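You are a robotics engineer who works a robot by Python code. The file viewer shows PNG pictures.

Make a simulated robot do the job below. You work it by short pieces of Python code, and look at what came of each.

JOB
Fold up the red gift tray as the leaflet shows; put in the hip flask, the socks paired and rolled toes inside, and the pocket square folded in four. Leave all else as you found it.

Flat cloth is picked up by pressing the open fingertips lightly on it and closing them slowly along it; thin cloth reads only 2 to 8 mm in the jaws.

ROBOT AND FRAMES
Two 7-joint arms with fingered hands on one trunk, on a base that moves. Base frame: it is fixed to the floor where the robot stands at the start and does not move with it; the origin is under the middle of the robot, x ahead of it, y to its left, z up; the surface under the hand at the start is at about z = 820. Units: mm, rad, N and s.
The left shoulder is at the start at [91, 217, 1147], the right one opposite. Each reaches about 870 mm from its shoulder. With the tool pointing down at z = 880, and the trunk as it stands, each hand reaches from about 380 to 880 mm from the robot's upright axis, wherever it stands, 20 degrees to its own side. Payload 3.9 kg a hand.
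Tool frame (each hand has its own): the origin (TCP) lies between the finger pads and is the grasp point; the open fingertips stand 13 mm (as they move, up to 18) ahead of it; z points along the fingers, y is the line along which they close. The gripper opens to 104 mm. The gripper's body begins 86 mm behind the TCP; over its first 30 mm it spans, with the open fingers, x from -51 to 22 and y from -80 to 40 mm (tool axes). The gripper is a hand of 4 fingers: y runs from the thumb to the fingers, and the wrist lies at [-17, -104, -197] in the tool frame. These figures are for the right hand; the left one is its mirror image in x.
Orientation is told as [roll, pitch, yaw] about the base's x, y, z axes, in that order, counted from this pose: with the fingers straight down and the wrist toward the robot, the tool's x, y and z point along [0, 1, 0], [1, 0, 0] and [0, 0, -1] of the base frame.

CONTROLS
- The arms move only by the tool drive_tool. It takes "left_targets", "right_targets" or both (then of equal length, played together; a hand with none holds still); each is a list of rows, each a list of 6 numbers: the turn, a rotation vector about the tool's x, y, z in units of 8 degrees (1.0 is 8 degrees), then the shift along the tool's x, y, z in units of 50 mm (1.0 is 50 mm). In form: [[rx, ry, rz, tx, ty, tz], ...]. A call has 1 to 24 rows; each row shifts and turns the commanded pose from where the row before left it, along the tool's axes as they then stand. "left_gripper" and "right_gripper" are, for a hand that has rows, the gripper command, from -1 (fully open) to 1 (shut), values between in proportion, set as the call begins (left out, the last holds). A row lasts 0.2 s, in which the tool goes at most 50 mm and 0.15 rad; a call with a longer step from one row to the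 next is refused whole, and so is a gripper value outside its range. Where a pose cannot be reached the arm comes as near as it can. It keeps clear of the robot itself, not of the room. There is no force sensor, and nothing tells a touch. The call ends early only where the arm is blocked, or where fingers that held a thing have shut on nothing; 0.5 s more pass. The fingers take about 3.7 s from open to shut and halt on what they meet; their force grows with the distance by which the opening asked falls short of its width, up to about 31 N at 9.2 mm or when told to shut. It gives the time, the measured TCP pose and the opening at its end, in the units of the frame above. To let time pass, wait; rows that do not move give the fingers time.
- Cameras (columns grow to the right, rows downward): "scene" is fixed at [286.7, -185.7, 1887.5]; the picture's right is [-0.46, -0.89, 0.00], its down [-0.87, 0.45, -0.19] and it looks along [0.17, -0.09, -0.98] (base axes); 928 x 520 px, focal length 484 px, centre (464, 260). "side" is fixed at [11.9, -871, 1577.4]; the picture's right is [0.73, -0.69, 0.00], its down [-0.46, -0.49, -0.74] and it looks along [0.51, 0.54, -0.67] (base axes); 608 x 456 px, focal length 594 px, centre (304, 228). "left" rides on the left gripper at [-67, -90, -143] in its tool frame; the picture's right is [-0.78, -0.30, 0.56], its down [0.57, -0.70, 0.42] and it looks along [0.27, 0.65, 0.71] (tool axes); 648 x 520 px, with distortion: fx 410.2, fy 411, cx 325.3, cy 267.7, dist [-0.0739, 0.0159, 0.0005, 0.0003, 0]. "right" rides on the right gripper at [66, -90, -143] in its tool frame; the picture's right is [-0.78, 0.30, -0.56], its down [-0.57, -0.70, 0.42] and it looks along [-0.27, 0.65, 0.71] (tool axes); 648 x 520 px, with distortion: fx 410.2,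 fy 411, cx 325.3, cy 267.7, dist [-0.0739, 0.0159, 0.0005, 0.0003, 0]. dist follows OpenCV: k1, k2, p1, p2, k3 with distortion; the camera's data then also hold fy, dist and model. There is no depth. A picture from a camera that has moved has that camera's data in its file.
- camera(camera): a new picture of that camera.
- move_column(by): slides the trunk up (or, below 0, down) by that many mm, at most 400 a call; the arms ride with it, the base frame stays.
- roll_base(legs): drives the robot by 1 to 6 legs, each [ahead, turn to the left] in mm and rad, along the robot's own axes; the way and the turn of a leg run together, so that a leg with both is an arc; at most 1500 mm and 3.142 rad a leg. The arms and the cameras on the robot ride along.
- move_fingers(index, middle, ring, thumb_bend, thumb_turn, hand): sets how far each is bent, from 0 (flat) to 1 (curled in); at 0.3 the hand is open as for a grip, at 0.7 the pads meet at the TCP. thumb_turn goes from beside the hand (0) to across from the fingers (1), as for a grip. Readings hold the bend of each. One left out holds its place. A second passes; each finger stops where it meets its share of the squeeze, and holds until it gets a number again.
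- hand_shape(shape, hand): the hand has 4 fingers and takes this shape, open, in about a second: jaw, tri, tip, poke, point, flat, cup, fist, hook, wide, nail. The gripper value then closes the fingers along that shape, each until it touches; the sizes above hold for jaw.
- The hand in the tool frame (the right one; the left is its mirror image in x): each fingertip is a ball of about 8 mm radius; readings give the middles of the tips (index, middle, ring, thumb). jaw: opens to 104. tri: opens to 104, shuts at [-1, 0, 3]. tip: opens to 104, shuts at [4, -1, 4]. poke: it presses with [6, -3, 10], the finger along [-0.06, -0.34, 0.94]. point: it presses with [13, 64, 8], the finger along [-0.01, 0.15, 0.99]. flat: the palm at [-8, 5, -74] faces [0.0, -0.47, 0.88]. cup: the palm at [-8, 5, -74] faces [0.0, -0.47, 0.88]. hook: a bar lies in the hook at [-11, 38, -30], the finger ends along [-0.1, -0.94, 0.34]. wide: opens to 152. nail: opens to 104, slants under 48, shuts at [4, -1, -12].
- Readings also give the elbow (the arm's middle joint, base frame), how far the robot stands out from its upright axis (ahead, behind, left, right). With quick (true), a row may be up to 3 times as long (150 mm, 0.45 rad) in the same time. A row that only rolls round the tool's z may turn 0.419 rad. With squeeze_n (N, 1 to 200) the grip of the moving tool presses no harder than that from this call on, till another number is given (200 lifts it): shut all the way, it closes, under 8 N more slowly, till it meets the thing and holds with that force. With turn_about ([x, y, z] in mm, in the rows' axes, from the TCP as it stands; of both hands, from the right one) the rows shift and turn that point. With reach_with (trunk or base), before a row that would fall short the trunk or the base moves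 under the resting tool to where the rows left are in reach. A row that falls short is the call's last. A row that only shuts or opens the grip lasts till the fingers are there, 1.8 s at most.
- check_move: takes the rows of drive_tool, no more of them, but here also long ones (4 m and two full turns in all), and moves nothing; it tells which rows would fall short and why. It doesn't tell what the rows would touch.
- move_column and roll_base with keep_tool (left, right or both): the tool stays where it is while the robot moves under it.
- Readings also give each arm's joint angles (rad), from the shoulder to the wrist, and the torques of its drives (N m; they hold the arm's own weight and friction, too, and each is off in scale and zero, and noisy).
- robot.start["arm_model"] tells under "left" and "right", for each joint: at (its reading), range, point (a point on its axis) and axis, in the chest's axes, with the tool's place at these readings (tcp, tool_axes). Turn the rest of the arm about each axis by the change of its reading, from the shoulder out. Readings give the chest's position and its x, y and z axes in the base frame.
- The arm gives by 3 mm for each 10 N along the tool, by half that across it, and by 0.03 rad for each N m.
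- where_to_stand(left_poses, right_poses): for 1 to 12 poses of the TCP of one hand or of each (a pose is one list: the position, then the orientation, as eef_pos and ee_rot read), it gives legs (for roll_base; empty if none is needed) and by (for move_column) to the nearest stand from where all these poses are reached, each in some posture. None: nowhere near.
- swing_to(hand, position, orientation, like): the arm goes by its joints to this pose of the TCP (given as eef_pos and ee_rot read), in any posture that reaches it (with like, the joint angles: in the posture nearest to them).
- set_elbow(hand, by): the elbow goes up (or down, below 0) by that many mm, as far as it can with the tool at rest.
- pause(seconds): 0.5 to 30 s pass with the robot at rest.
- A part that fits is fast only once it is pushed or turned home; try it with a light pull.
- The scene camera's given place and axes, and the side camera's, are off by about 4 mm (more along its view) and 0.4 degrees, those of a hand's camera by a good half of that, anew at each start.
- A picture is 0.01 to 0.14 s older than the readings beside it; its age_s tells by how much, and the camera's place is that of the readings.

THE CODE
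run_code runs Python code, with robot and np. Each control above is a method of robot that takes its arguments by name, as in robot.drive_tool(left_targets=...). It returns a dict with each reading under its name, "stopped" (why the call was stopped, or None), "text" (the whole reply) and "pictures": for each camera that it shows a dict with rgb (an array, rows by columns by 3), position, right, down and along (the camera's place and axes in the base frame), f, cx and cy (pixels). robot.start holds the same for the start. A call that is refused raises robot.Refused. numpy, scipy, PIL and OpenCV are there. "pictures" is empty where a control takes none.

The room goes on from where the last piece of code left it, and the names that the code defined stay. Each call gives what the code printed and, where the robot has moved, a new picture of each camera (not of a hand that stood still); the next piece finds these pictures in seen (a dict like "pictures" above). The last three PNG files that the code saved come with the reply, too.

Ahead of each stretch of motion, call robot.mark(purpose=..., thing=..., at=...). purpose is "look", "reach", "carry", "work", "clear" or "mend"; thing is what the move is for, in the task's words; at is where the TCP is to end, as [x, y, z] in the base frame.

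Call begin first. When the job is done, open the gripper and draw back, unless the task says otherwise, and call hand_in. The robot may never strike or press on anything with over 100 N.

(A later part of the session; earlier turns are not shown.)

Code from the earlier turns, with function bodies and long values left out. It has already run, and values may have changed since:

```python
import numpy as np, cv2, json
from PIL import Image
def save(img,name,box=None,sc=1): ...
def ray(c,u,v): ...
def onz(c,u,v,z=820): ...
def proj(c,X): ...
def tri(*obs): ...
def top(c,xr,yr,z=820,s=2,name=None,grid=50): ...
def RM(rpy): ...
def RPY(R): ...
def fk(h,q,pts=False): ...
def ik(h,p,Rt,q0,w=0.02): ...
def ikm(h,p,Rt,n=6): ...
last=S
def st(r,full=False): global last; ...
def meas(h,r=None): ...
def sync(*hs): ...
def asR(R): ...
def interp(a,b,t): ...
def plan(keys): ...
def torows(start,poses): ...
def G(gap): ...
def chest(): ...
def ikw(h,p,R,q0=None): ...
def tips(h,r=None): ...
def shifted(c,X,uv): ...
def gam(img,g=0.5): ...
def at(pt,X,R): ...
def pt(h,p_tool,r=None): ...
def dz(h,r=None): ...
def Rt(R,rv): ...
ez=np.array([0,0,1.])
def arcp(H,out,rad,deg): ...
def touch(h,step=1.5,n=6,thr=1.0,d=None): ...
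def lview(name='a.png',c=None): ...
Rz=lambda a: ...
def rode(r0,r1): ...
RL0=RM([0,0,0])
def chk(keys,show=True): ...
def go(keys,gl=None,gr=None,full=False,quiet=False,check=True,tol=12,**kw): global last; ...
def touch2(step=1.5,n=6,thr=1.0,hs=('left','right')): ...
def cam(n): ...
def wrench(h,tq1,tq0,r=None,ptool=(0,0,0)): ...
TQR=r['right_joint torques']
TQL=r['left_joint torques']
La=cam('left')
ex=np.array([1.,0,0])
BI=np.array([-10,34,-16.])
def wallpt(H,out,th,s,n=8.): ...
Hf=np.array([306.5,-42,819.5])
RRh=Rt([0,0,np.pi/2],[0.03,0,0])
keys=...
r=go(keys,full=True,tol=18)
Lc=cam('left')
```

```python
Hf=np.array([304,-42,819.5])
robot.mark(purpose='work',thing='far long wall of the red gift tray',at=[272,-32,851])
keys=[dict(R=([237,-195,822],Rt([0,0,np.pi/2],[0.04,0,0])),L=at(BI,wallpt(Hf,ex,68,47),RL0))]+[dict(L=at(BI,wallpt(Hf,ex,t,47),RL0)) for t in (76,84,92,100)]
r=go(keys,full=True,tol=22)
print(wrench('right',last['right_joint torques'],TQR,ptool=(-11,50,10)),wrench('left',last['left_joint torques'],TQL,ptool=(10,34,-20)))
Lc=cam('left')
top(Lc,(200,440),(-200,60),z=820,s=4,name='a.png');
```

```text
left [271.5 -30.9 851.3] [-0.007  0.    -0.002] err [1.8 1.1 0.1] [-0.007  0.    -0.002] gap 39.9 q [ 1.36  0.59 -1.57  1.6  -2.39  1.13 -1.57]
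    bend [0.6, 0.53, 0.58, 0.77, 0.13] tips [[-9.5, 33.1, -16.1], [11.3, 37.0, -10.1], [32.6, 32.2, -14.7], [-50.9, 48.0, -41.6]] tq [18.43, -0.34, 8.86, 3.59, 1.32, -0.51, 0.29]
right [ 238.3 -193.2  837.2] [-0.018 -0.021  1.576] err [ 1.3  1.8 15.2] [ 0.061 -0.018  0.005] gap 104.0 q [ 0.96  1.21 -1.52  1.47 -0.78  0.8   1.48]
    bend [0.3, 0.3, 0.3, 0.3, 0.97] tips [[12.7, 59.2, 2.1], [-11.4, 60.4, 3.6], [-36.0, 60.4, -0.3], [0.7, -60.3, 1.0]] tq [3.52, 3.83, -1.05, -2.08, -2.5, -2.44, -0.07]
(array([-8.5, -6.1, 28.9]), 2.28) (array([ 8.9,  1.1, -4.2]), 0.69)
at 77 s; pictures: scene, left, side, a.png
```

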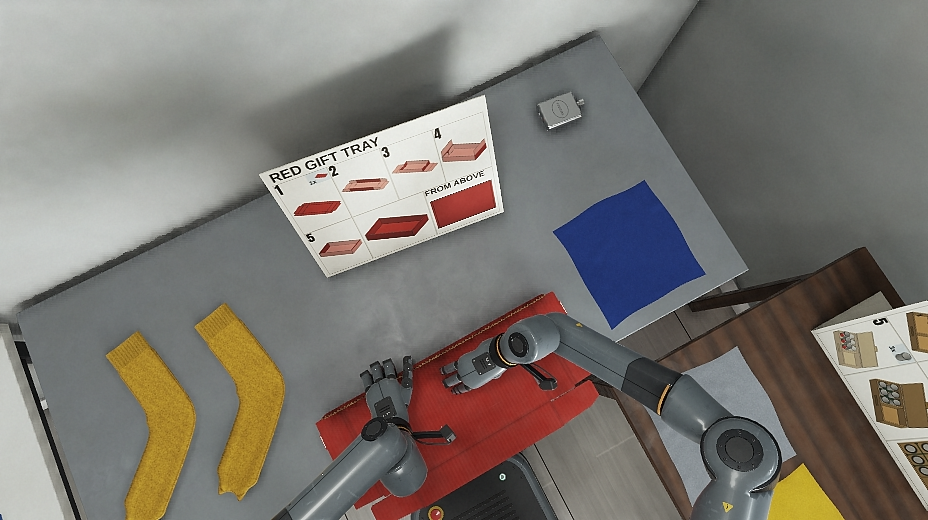

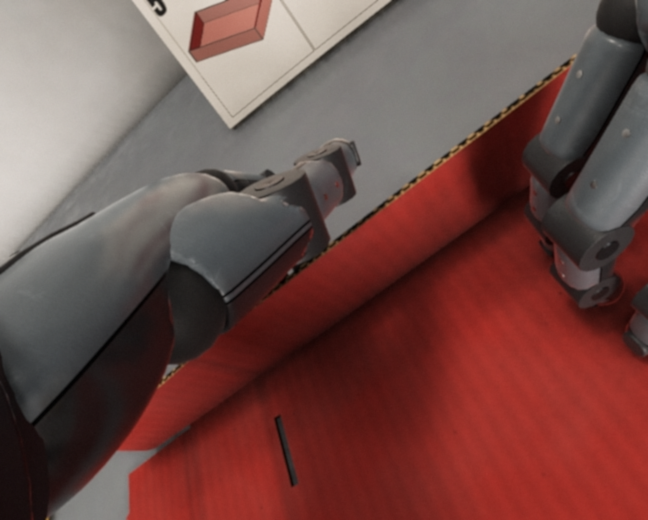

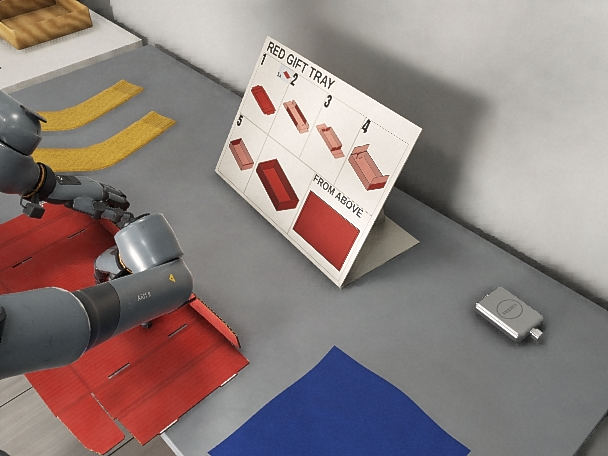

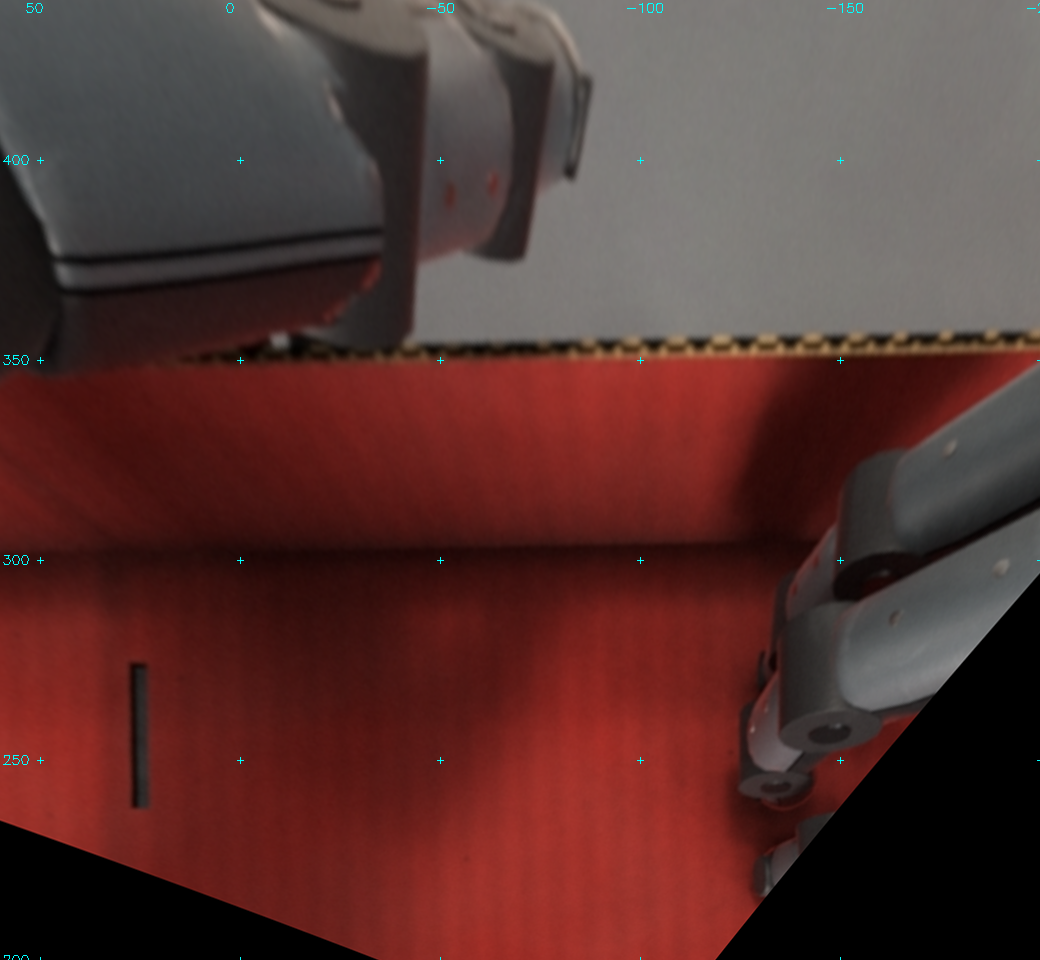

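```python
def wall_angle(c,u,v,Hx,Hz,out,rad=58.5):
    """intersect the ray with the cylinder about a hinge along y (out=+1: wall lies toward +x when flat)"""
    o,d=ray(c,u,v); o2=np.array([o[0]-Hx,o[2]-Hz]); d2=np.array([d[0],d[2]])
    a=d2@d2;b=2*o2@d2;cc=o2@o2-rad*rad; t=(-b-np.sqrt(b*b-4*a*cc))/(2*a); q=o2+t*d2
    return round(float(np.degrees(np.arctan2(q[1],out*q[0]))),1),(o+t*d).round(1)
print(wall_angle(Lc,450,156,304.5,820,1))
r=go([dict(L=at(BI,wallpt(Hf,ex,t,47),RL0)) for t in (106,112,116)],full=True,tol=22)
print(wrench('left',last['left_joint torques'],TQL,ptool=(10,34,-20)))
La=cam('left')
r=go([dict(L=at(BI,wallpt(Hf,ex,t,48),RL0)) for t in (108,98,88,78)],full=True,tol=22)
print(wrench('left',last['left_joint torques'],TQL,ptool=(10,34,-20)))
Lc=cam('left')
Image.fromarray(np.hstack([top(La,(200,400),(-180,60),z=820,s=3.2),top(Lc,(200,400),(-180,60),z=820,s=3.2)])).save('a.png')
```

```text
(98.8, array([ 295.6, -117. ,  877.8]))
left [259.8 -31.7 851.6] [-0.005 -0.005 -0.004] err [3.2 0.3 2.3] [-0.005 -0.005 -0.004] gap 39.9 q [ 1.36  0.59 -1.58  1.64 -2.41  1.15 -1.53]
    bend [0.6, 0.53, 0.57, 0.77, 0.13] tips [[-10.4, 33.9, -15.4], [11.3, 37.0, -10.1], [32.6, 32.2, -14.7], [-50.9, 48.0, -41.6]] tq [16.46, -0.06, 7.14, 3.64, 1.45, -0.14, 0.4]
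(array([ 9. , -0.4, -1. ]), 1.23)
left [286.7 -32.3 851.1] [-0.005 -0.003 -0.005] err [-1.1 -0.3  2.3] [-0.005 -0.003 -0.005] gap 39.7 q [ 1.36  0.57 -1.57  1.54 -2.37  1.1  -1.61]
    bend [0.6, 0.53, 0.59, 0.77, 0.13] tips [[-10.5, 33.5, -15.6], [11.3, 37.0, -10.1], [32.3, 30.1, -15.2], [-50.9, 48.0, -41.6]] tq [17.38, 1.88, 7.6, 1.23, 0.37, -0.08, 0.43]
(array([ 2.7, -0.3,  0.8]), 1.26)
at 80 s; pictures: scene, left, side, a.png
```

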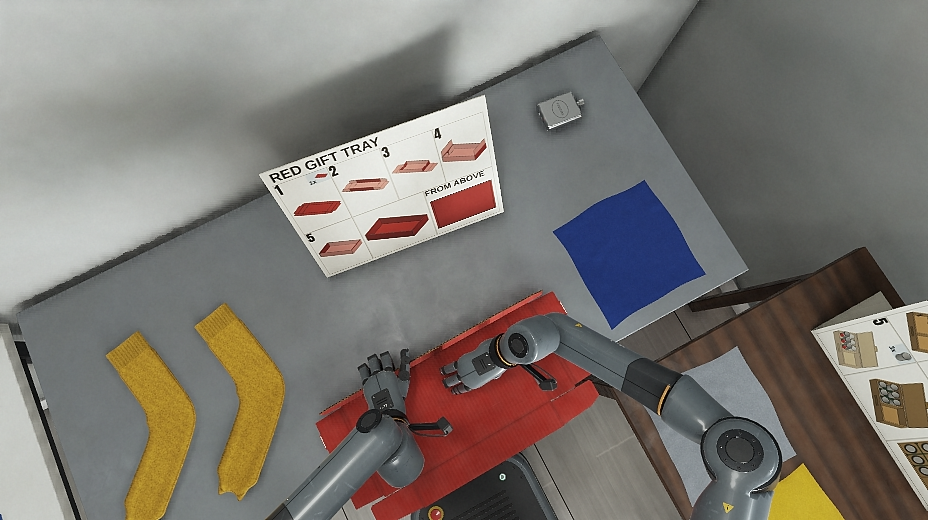

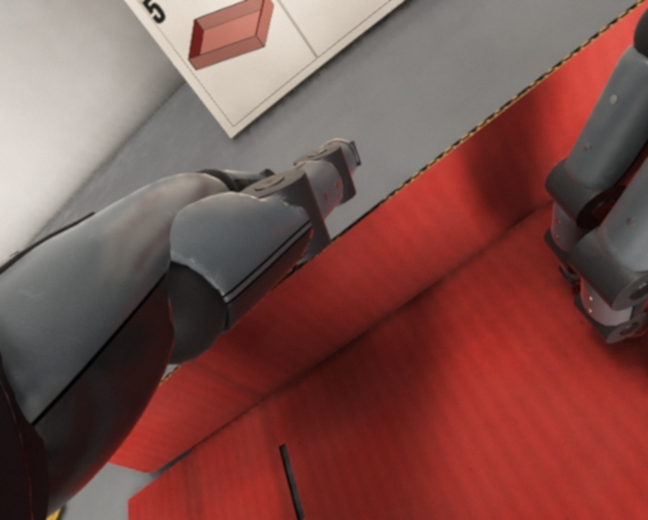

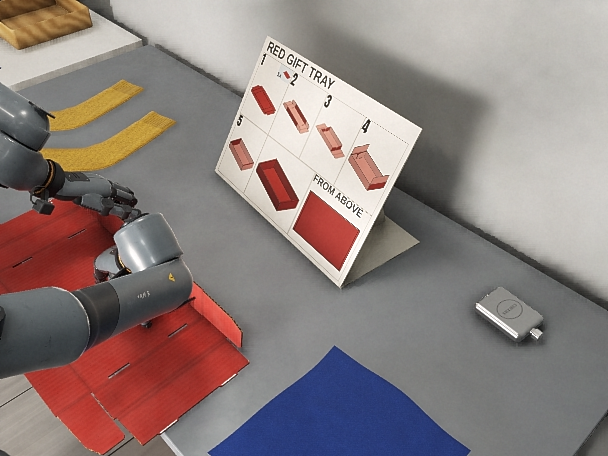

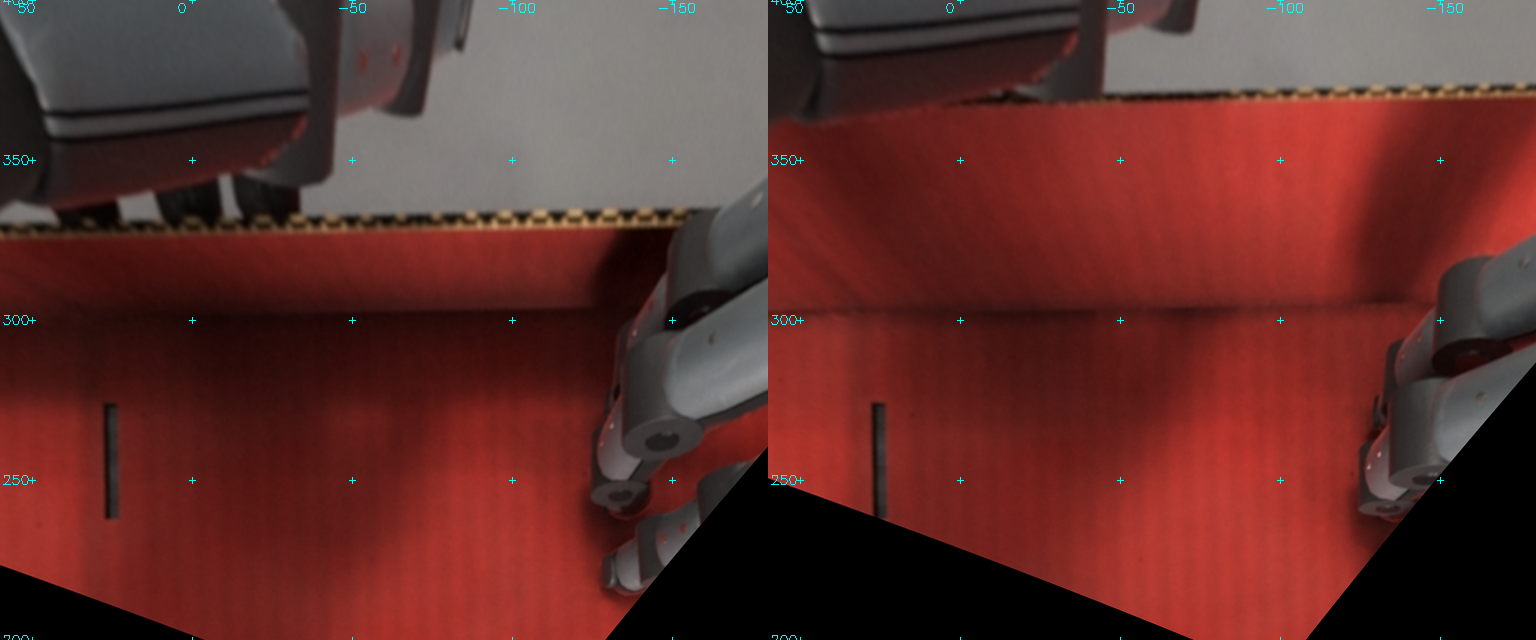

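```python
def edge_angle(c,xapp,Hx,y=-100,out=1,Hz=820):
    u,v=proj(c,[xapp,y,820]); return wall_angle(c,u,v,Hx,Hz,out)
print(edge_angle(La,331,304.5),edge_angle(Lc,371,304.5))
RRh=Rt([0,0,np.pi/2],[0.04,0,0])
robot.mark(purpose='reach',thing='floor of the red gift tray, middle',at=[200,-195,837])
r=go([dict(L=at(BI,wallpt(Hf,ex,64,49),RL0),n=2),dict(R=([237,-195,846],RRh),v=8),dict(R=([200,-195,846],RRh),v=20),dict(R=([200,-195,822],RRh),v=6)],full=True,tol=22)
print(wrench('left',last['left_joint torques'],TQL,ptool=(10,34,-20)))
La=cam('left')
top(La,(200,420),(-180,60),z=820,s=4,name='a.png',grid=10);
```

```text
(113.6, array([281. , -99.1, 873.6])) (82.0, array([312.6, -99.1, 877.9]))
left [296.7 -32.3 844.1] [-0.005  0.    -0.004] err [-2.  -0.3  0.1] [-0.005  0.    -0.004] gap 39.9 q [ 1.35  0.55 -1.57  1.48 -2.37  1.07 -1.63]
    bend [0.59, 0.53, 0.58, 0.77, 0.13] tips [[-9.9, 33.9, -14.8], [11.3, 37.0, -10.1], [33.0, 32.2, -15.1], [-50.9, 48.0, -41.6]] tq [19.33, 2.7, 8.64, 1.09, 0.21, -0.3, 0.31]
right [ 200.6 -193.9  836.7] [-0.016 -0.01   1.571] err [ 0.6  1.1 14.7] [ 0.05  -0.016  0.   ] gap 101.6 q [ 0.93  1.3  -1.53  1.62 -0.82  0.73  1.52]
    bend [0.3, 0.32, 0.3, 0.29, 0.97] tips [[12.7, 59.2, 2.1], [-11.1, 58.3, 2.8], [-36.0, 60.4, -0.3], [0.7, -60.3, 1.0]] tq [3.37, 3.79, -0.77, -1.71, -2.15, -1.99, -0.09]
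(array([ 2.4, -0.1, -2.3]), 0.64)
at 82 s; pictures: scene, right, left, side, a.png
```

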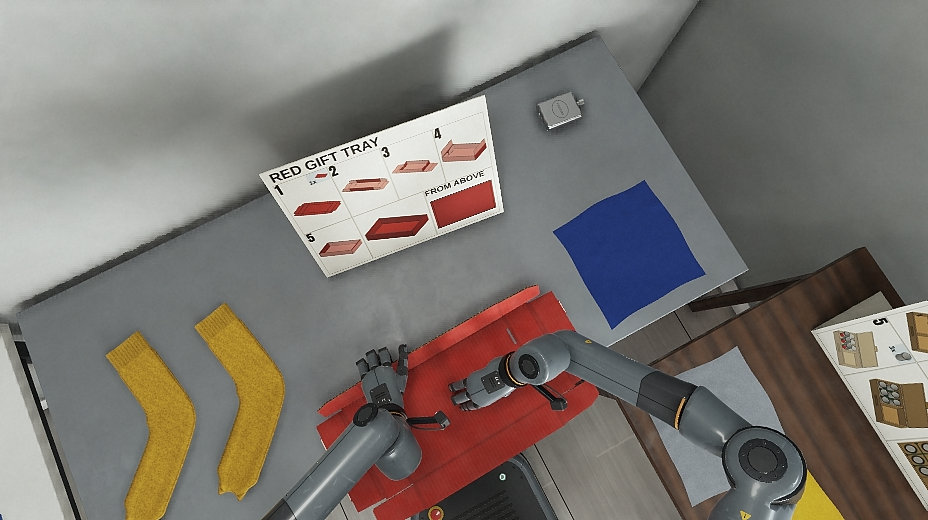

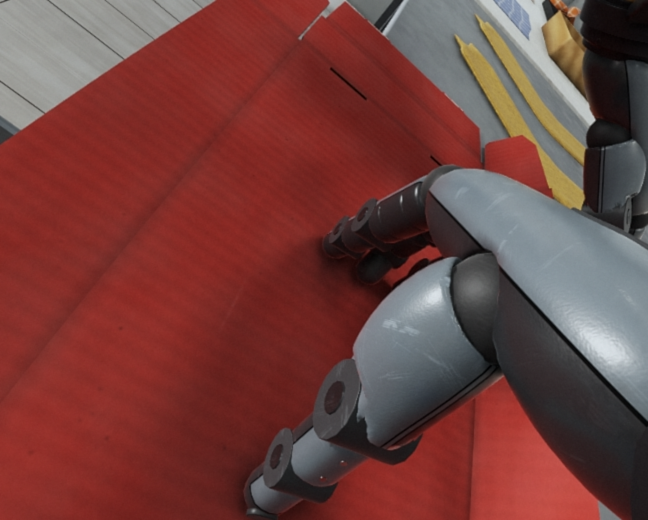

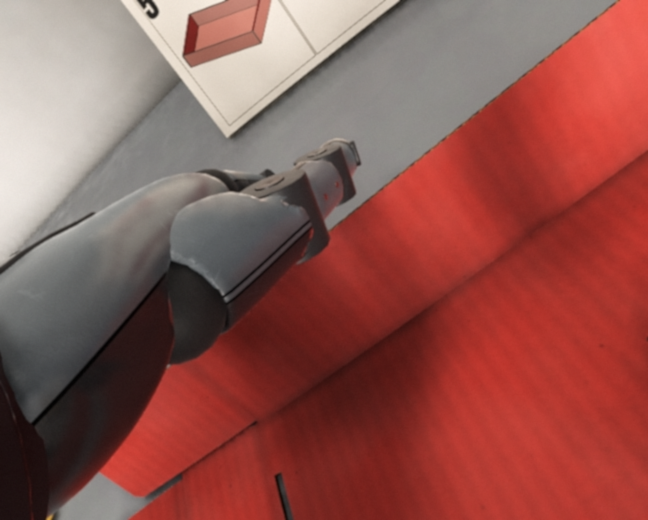

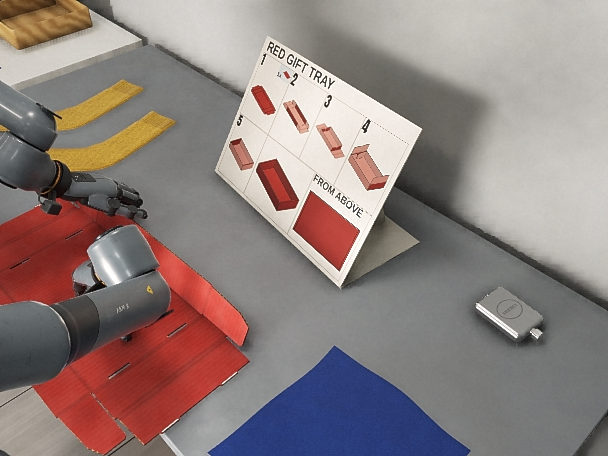

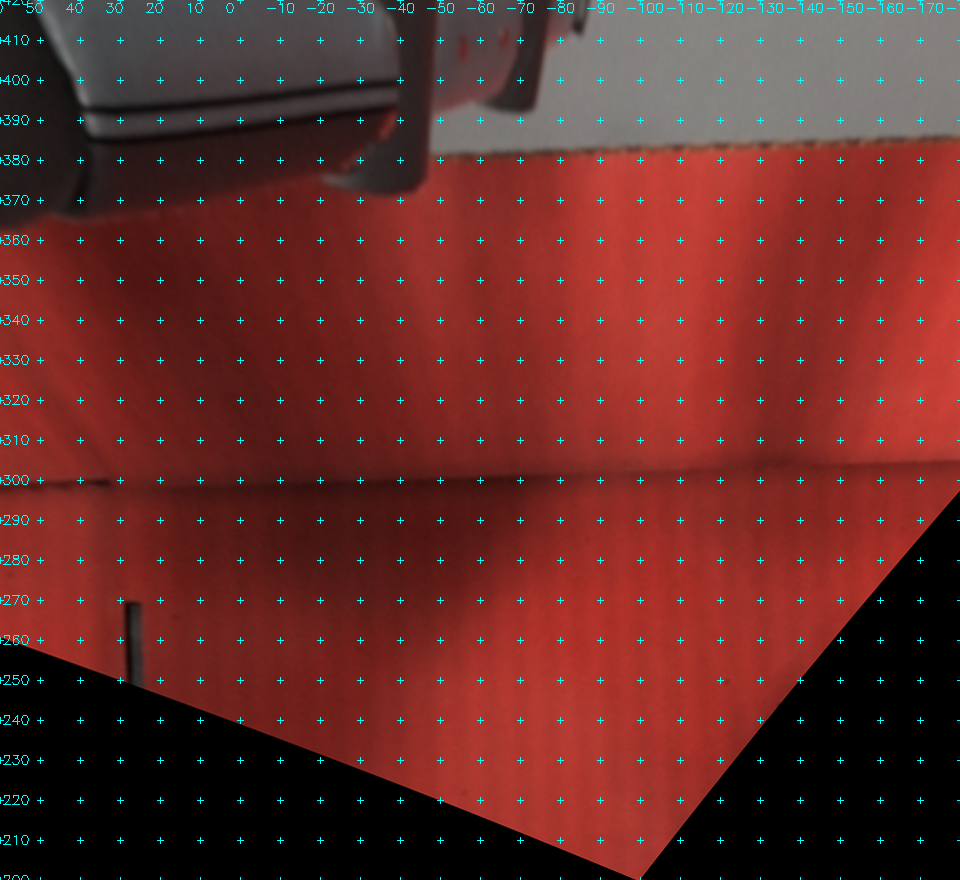

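```python
print(edge_angle(La,383,302.3))
MB=np.array([11,37,-10.]); Hf=np.array([300.5,-42,820]); Hm=np.array([300,-21,820.])
robot.mark(purpose='work',thing='far long wall of the red gift tray',at=[226,-32,842])
r=go([dict(L=at(BI,wallpt(Hf,ex,t,48),RL0)) for t in (76,90,104,118)]+[dict(L=at(MB,wallpt(Hm,ex,t,47,9),RL0)) for t in (128,137)],full=True,tol=22)
F=wrench('left',last['left_joint torques'],TQL,ptool=(10,34,-5)); print(F)
La=cam('left')
if np.linalg.norm(F[0])<15:
    r=go([dict(L=at(MB,wallpt(Hm,ex,t,48,9),RL0)) for t in (144,150,154)],full=True,tol=22)
    print(wrench('left',last['left_joint torques'],TQL,ptool=(10,34,-5)))
Lb=cam('left')
Image.fromarray(np.hstack([top(La,(200,400),(-180,60),z=820,s=3.2,grid=10),top(Lb,(200,400),(-180,60),z=820,s=3.2,grid=10)])).save('a.png')
```

```text
(64.8, array([327.2, -99.2, 872.9]))
left [235.1 -31.9 851.2] [-0.002 -0.007 -0.002] err [0.3 0.1 2.6] [-0.002 -0.007 -0.002] gap 39.5 q [ 1.35  0.6  -1.58  1.72 -2.44  1.21 -1.48]
    bend [0.61, 0.52, 0.59, 0.77, 0.13] tips [[-10.2, 32.7, -17.2], [11.0, 38.2, -9.3], [32.6, 31.0, -15.5], [-50.9, 48.0, -41.6]] tq [14.7, -0.03, 6.63, 2.62, 1.13, -0.42, 0.33]
(array([5.1, 1. , 4.2]), 2.06)
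left [229.8 -31.6 847.4] [-0.002 -0.024 -0.002] err [6.  0.4 8.3] [-0.002 -0.024 -0.002] gap 39.9 q [ 1.34  0.6  -1.59  1.74 -2.48  1.23 -1.45]
    bend [0.59, 0.51, 0.57, 0.77, 0.13] tips [[-9.8, 34.2, -16.0], [10.8, 39.0, -9.8], [33.2, 32.3, -15.3], [-50.9, 48.0, -41.6]] tq [8.61, -2.4, 1.66, 5.62, 3.65, -0.84, 0.24]
(array([13. ,  0.5, 12.8]), 1.62)
at 85 s; pictures: scene, left, side, a.png
```

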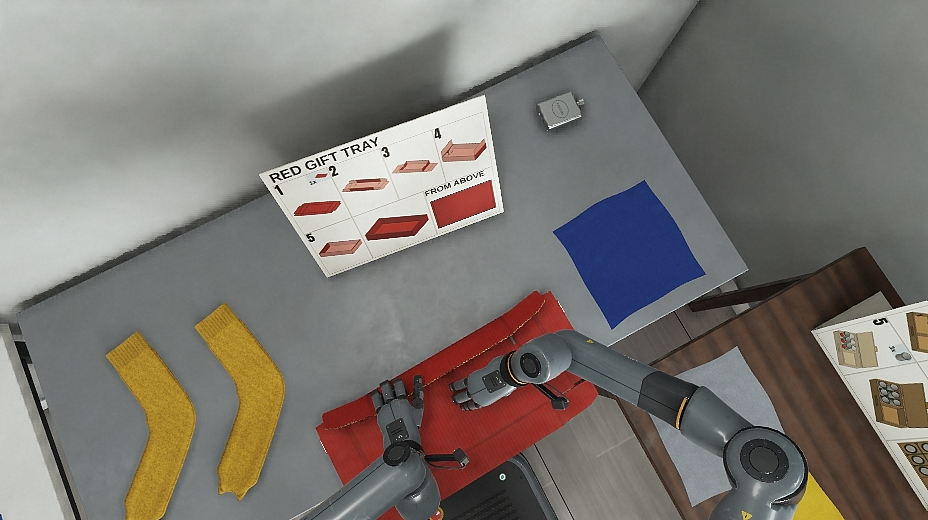

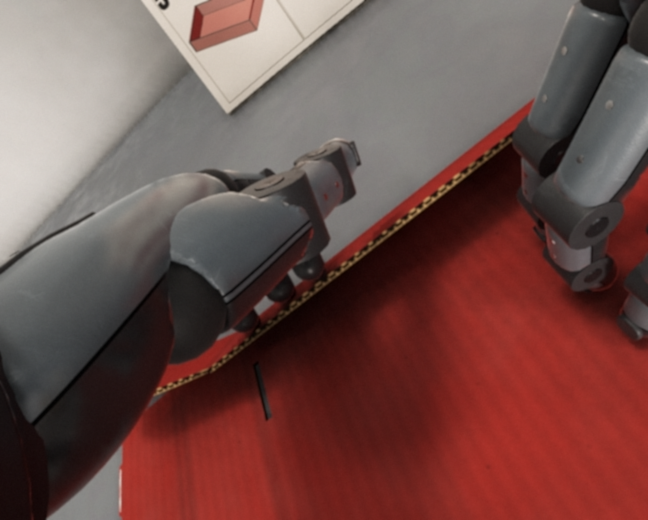

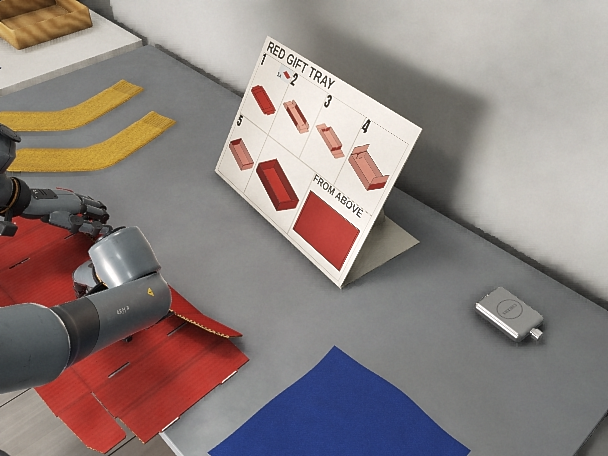

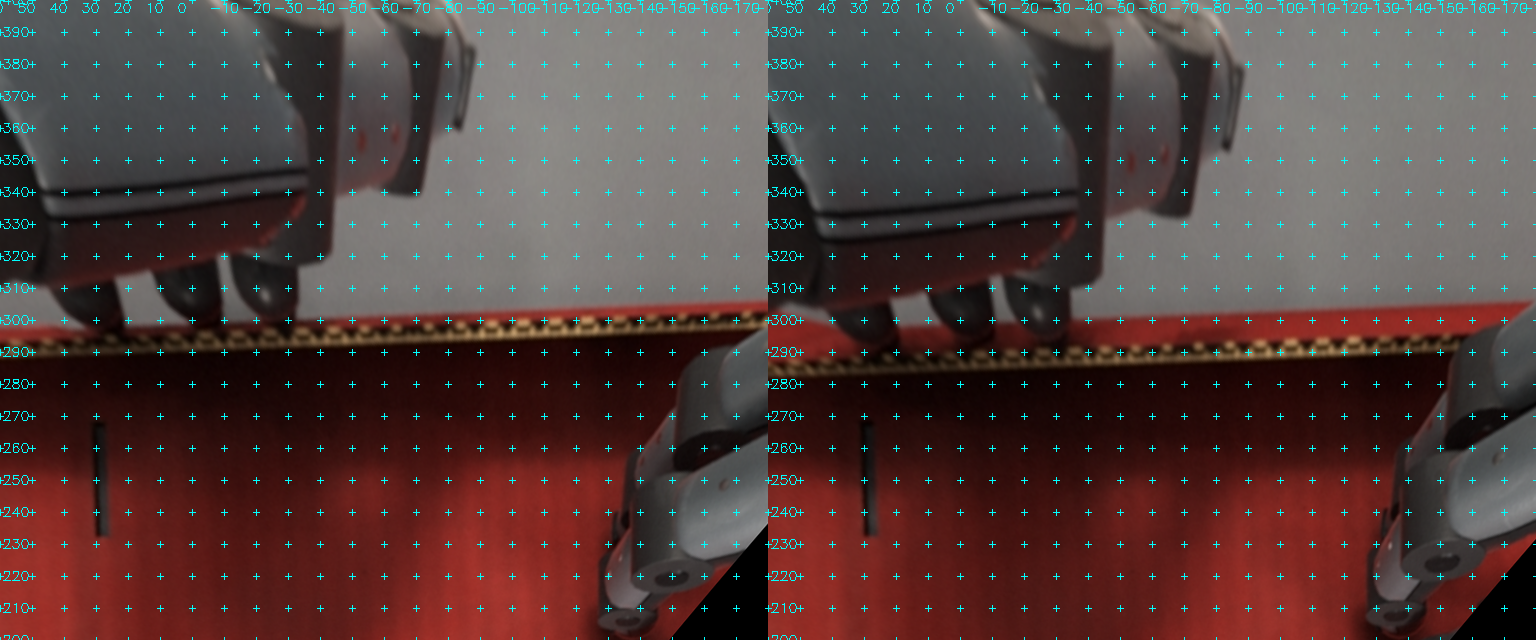

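```python
print(edge_angle(La,298,302.3),edge_angle(Lb,290.5,302.3))
r=go([dict(L=at(MB,wallpt(Hm,ex,t,48,9),RL0)) for t in (140,125)]+[dict(L=at(BI,wallpt(Hf,ex,t,48),RL0)) for t in (108,92,78,66)],full=True,tol=22)
print(wrench('left',last['left_joint torques'],TQL,ptool=(10,34,-5)))
La=cam('left')
top(La,(200,420),(-180,60),z=820,s=4,name='a.png',grid=10);
```

```text
(134.8, array([261.1, -99.4, 861.5])) (141.1, array([256.8, -99.5, 856.7]))
left [293.9 -32.1 843.4] [-0.003 -0.002 -0.002] err [ 0.6 -0.1 -1.2] [-0.003 -0.002 -0.002] gap 39.9 q [ 1.34  0.55 -1.57  1.49 -2.38  1.08 -1.62]
    bend [0.59, 0.53, 0.58, 0.77, 0.13] tips [[-9.8, 34.2, -16.0], [10.6, 36.5, -9.3], [32.8, 32.0, -15.3], [-50.9, 48.0, -41.6]] tq [18.84, 3.44, 8.06, 0.51, -0.17, -0.3, 0.38]
(array([-0.2, -0. ,  0.1]), 1.05)
at 88 s; pictures: scene, left, side, a.png
```

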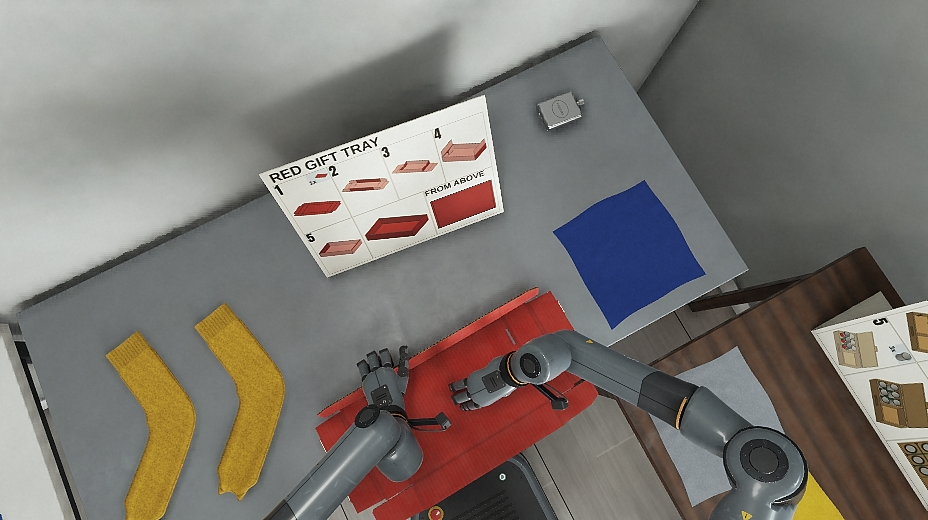

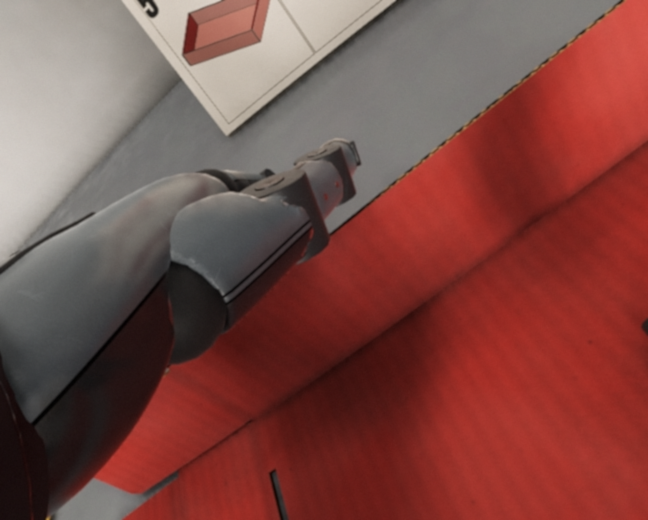

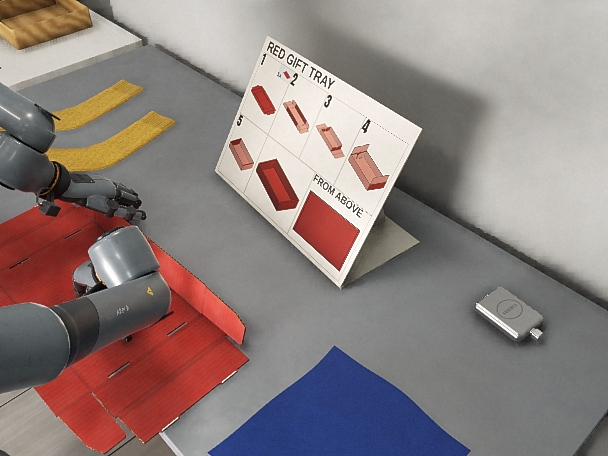

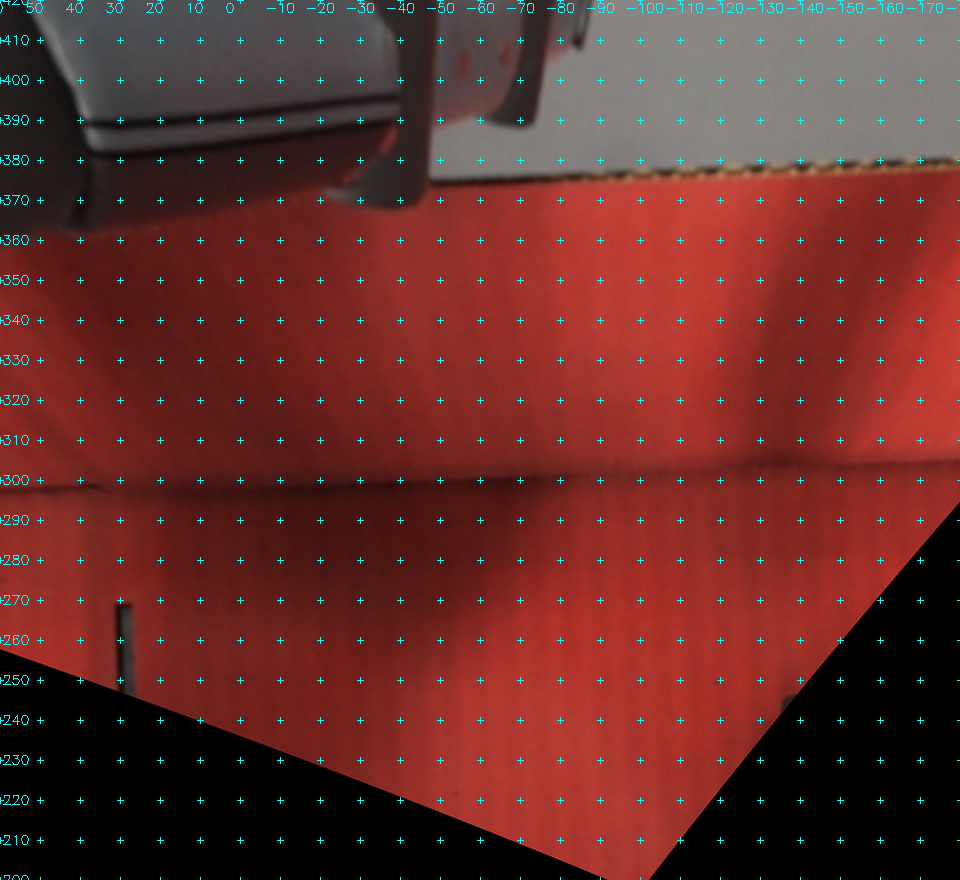

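```python
print(edge_angle(La,376.3,302))
TB=np.array([-1.1,-28.5,-13.4]); IB=np.array([-10.7,27.8,-12.])
YAW=0.038; ex=np.array([np.cos(YAW),np.sin(YAW),0]); ey=np.array([-np.sin(YAW),np.cos(YAW),0])
Hn=np.array([95,-50,820.])
for yw,pi_ in ((0,-0.5),(-0.3,-0.5),(-0.5,-0.55)):
    Rn=Rt([0,0,yw],[pi_,0,0]); print((Rn@(IB-TB)).round(1))
    keys=[dict(L=([297,-32,875],None)),dict(L=([215,-15,912],Rt([0,0,yw/2],[pi_/3,0,0]))),dict(L=at(TB,Hn-80*ex+50*ez,Rn)),dict(L=at(TB,Hn-76*ex-13*ez,Rn)),dict(L=at(TB,Hn-50*ex-13*ez,Rn))]+[dict(L=at(TB,wallpt(Hn,-ex,t,49,10.5),Rn)) for t in (20,45,70,90,115,137)]
    chk(keys)
    q,e,mg=ikw('left',*keys[3]['L']); print(q.round(2),e,mg)
```

```text
(74.3, array([317.8, -99.2, 876.3]))
[50.1 -9.6 25.8]
18 rows; ok
[ 1.67 -0.26 -2.15  1.83 -2.48  1.81 -0.37] 0.0010771393765881389 0.14208832362396462
[ 45.  -24.   25.8]
18 rows; left hand would fall short: row 9 (row 9: the arm would meet the robot's body; short by 9.0 mm and 0.017 rad; another posture of the arm reaches the last pose; with reach_with the robot looks for a place from which the rows are in reach)
left fingertips at the last pose, as now bent (base frame): [[173.0, -73.0, 892.0], [184.0, -55.0, 889.0], [184.0, -32.0, 890.0], [161.0, -111.0, 922.0]]
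[ 1.74 -0.24 -2.21  1.97 -2.7   1.73 -0.4 ] 0.0011165171918168803 0.15778918890192717
[ 38.2 -31.8  28.2]
18 rows; left hand would fall short: row 9, 10, 11, 12, 13, 14, 18 (row 9: the arm would meet the robot's body; short by 9.0 mm and 0.017 rad; another posture of the arm reaches the last pose; with reach_with the robot looks for a place from which the rows are in reach)
left fingertips at the last pose, as now bent (base frame): [[166.0, -82.0, 895.0], [181.0, -66.0, 891.0], [185.0, -43.0, 893.0], [145.0, -116.0, 924.0]]
[ 1.79 -0.29 -2.3   2.02 -2.86  1.72 -0.37] 0.0015032974594364355 4.440892098500626e-16
at 88 s; pictures: scene, side
```

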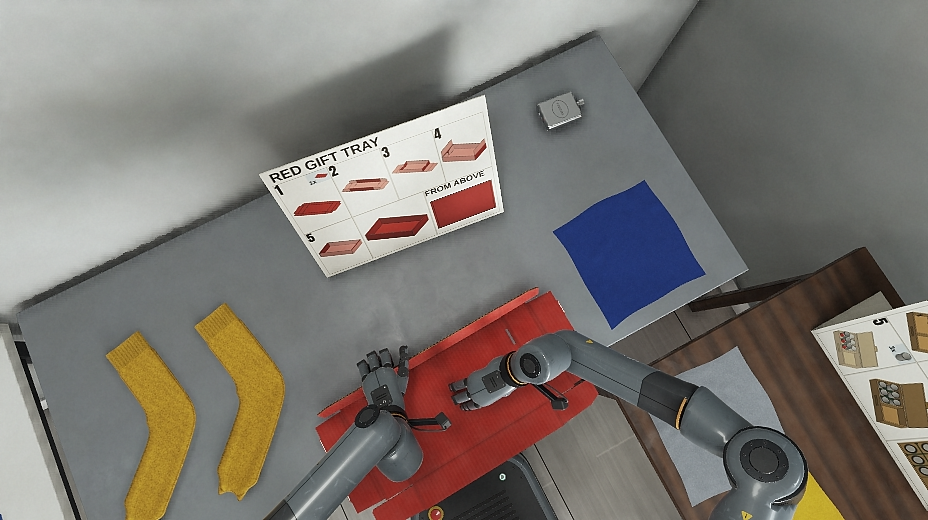

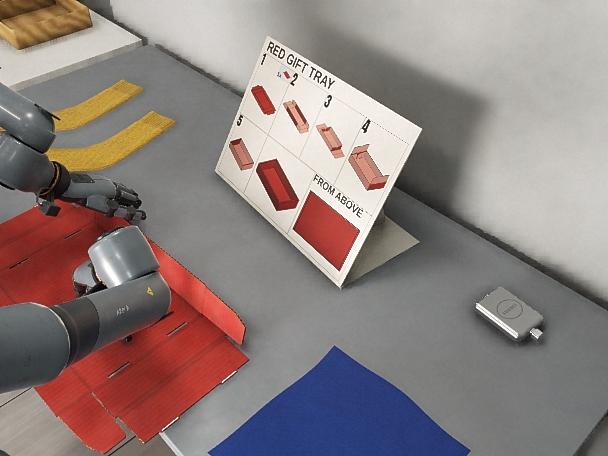

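```python
Rn=Rt([0,0,YAW],[-0.5,0,0]); Hn=np.array([94.3,-32,820.])
robot.mark(purpose='reach',thing='near long wall of the red gift tray',at=[40,-31,812])
r=go([dict(L=([302,-32,858],None)),dict(L=([296,-30,885],None)),dict(L=([200,-25,905],Rt([0,0,YAW],[-0.2,0,0])))])
r=robot.hand_shape(shape='nail',hand='left'); last=r
r=go([dict(L=at(TB,Hn-70*ex+60*ez,Rn),v=25),dict(L=at(TB,Hn-78*ex+25*ez,Rn),v=15),dict(L=at(TB,Hn-76*ex-8*ez,Rn),v=10)],gl=G(42),full=True)
La=cam('left'); print(tips('left'))
top(La,(0,240),(-180,100),z=821.5,s=4,name='a.png',grid=10);
```

```text
left [200.3 -24.4 904.4] [-0.007 -0.208  0.038] err [ 0.3  0.6 -0.6] [-0.007 -0.008 -0.001] gap 39.9 q [ 1.44  0.64 -1.6   2.01 -2.6   1.46 -1.23]
left [ 50.3 -31.9 812.5] [-0.005 -0.498  0.037] err [ 0.6  0.7 -1.4] [-0.004  0.002 -0.003] gap 42.0 q [ 1.42 -0.02 -2.07  1.95 -2.77  1.98 -0.58]
    bend [0.64, 0.93, 0.95, 0.42, 1.0] tips [[-9.6, 27.6, -11.5], [10.4, -2.8, -45.3], [28.7, -6.7, -53.5], [-1.0, -30.6, -12.9]] tq [12.28, 1.21, 5.58, 2.16, -0.01, 0.75, 0.34]
[[ 69.4 -40.7 835.8]
 [ 25.9 -22.2 850.9]
 [ 17.9  -4.1 856.2]
 [ 17.3 -34.1 809.2]]
at 94 s; pictures: scene, left, side, a.png
```

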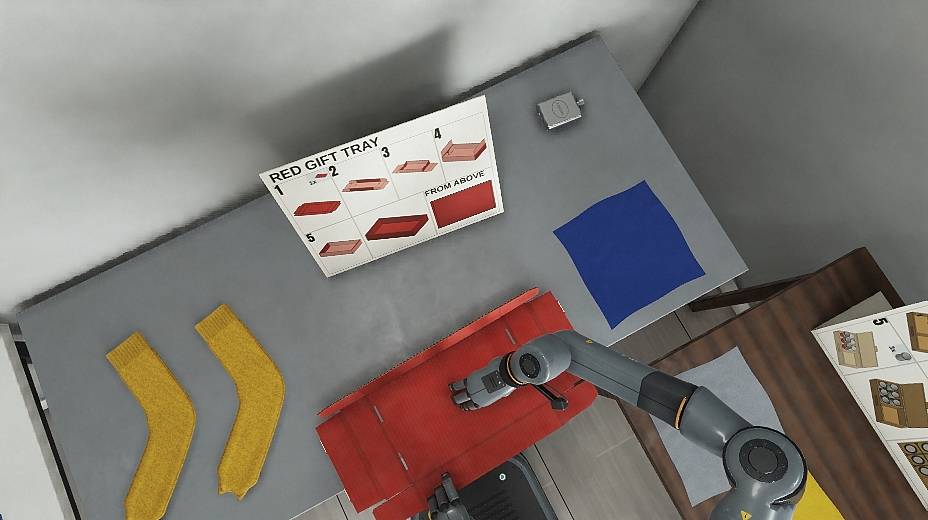

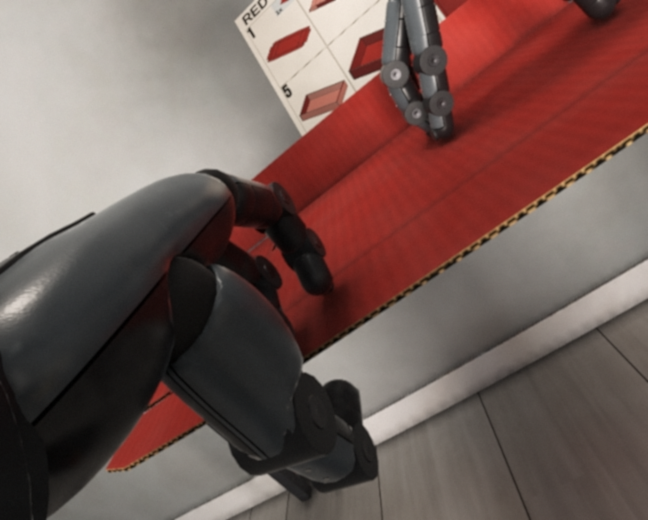

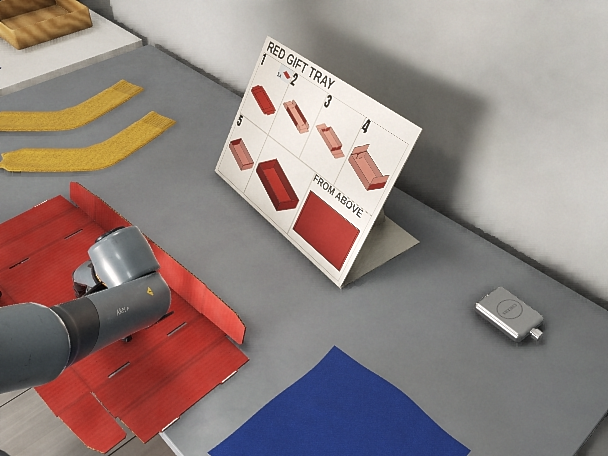

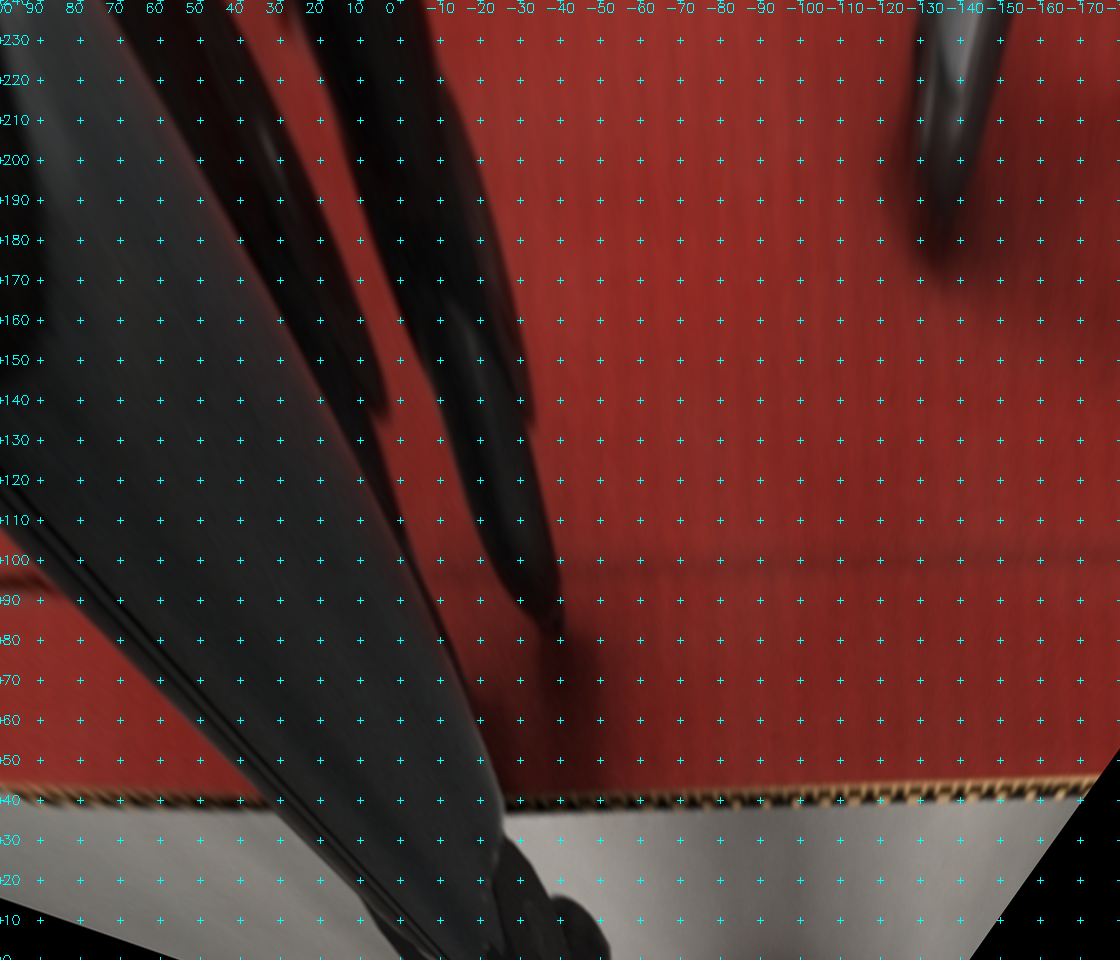

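```python
TB=np.array([-1.0,-30.6,-12.9]); Hn=np.array([96.5,-32,820.]); TQL=last['left_joint torques']
robot.mark(purpose='work',thing='near long wall of the red gift tray',at=[95,-31,860])
r=go([dict(L=at(TB,Hn-70*ex-13*ez,Rn)),dict(L=at(TB,Hn-49*ex-13*ez,Rn),v=8)]+[dict(L=at(TB,wallpt(Hn,-ex,t,48,11),Rn)) for t in (5,14,24,36,48,60)],full=True,tol=22)
print(wrench('left',last['left_joint torques'],TQL,ptool=TB),tips('left')[3],wallpt(Hn,-ex,60,48,11))
st(last)
```

```text
left [ 95.8 -29.6 855.5] [-0.002 -0.501  0.031] err [-0.2  1.4 -3.9] [-0.002 -0.001 -0.008] gap 41.4 q [ 1.66  0.04 -2.04  2.01 -2.61  1.85 -0.53]
    bend [0.64, 0.93, 0.95, 0.43, 1.0] tips [[-9.6, 27.6, -11.5], [10.4, -2.8, -45.3], [28.7, -6.7, -53.5], [-0.2, -30.4, -13.7]] tq [16.84, 5.08, 7.83, -0.17, -1.36, 2.06, 0.62]
(array([-6.6,  2.3, -8. ]), 1.7) [ 62.6 -30.8 852.9] [ 62.99792362 -33.27369203 856.06921938]
left [ 95.8 -29.6 855.5] [-0.002 -0.501  0.031] nail gap 41.4 q [ 1.66  0.04 -2.04  2.01 -2.61  1.85 -0.53]
right [ 203.7 -193.3  836.6] [-0.021 -0.016  1.562] jaw gap 104.0 q [ 0.93  1.3  -1.52  1.62 -0.81  0.72  1.52]
at 96 s; pictures: scene, left, side
```

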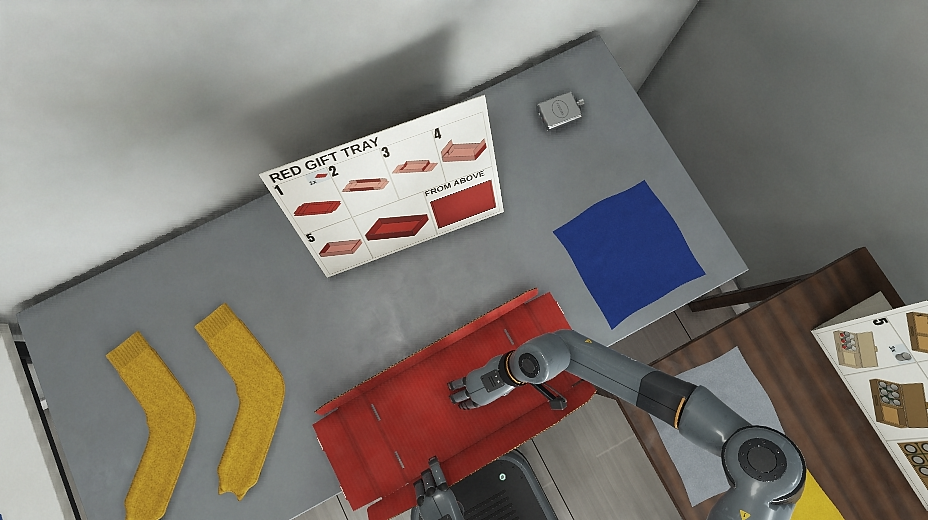

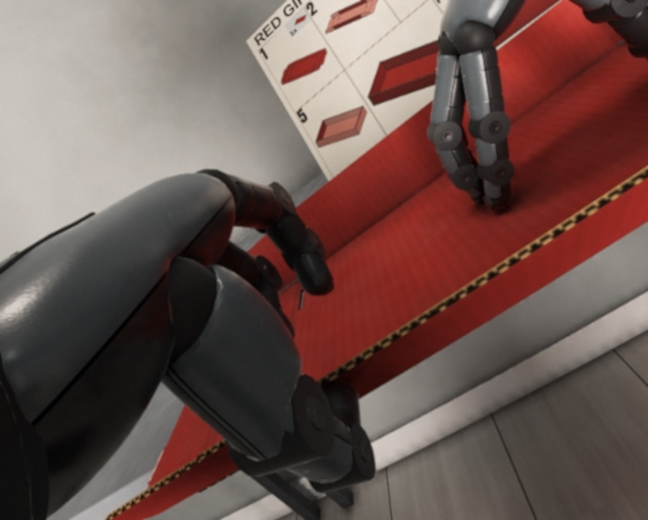

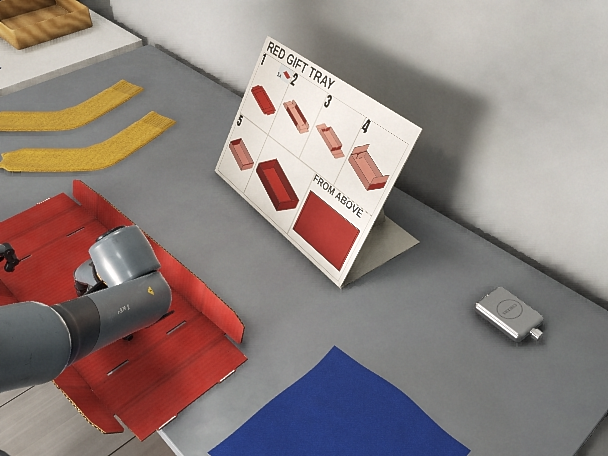

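```python
Hn=np.array([103.5,-32,820.])
robot.mark(purpose='work',thing='near long wall of the red gift tray',at=[162,-31,864])
r=go([dict(L=at(TB,wallpt(Hn,-ex,t,48,11),Rn)) for t in (66,78,90,102,114,126)],full=True,tol=22)
print(wrench('left',last['left_joint torques'],TQL,ptool=TB),tips('left')[3],wallpt(Hn,-ex,126,48,11))
top(cam('scene'),(30,400),(-480,220),z=822,s=2.2,name='b.png');
```

```text
left [154.2 -28.9 868.6] [-0.005 -0.494  0.035] err [-1.6  0.1 -0. ] [-0.005  0.006 -0.005] gap 41.8 q [ 1.73  0.17 -2.03  1.98 -2.62  1.69 -0.61]
    bend [0.64, 0.93, 0.95, 0.44, 1.0] tips [[-9.6, 27.6, -11.5], [10.4, -2.8, -45.3], [28.7, -6.7, -53.5], [-1.2, -29.0, -13.6]] tq [16.37, 5.96, 4.51, -2.66, -1.14, 1.13, 0.38]
(array([-12.6,   1.1,   3.7]), 2.44) [122.3 -31.2 866.8] [122.80056178 -31.26622543 865.29845351]
at 98 s; pictures: scene, left, side, b.png
```

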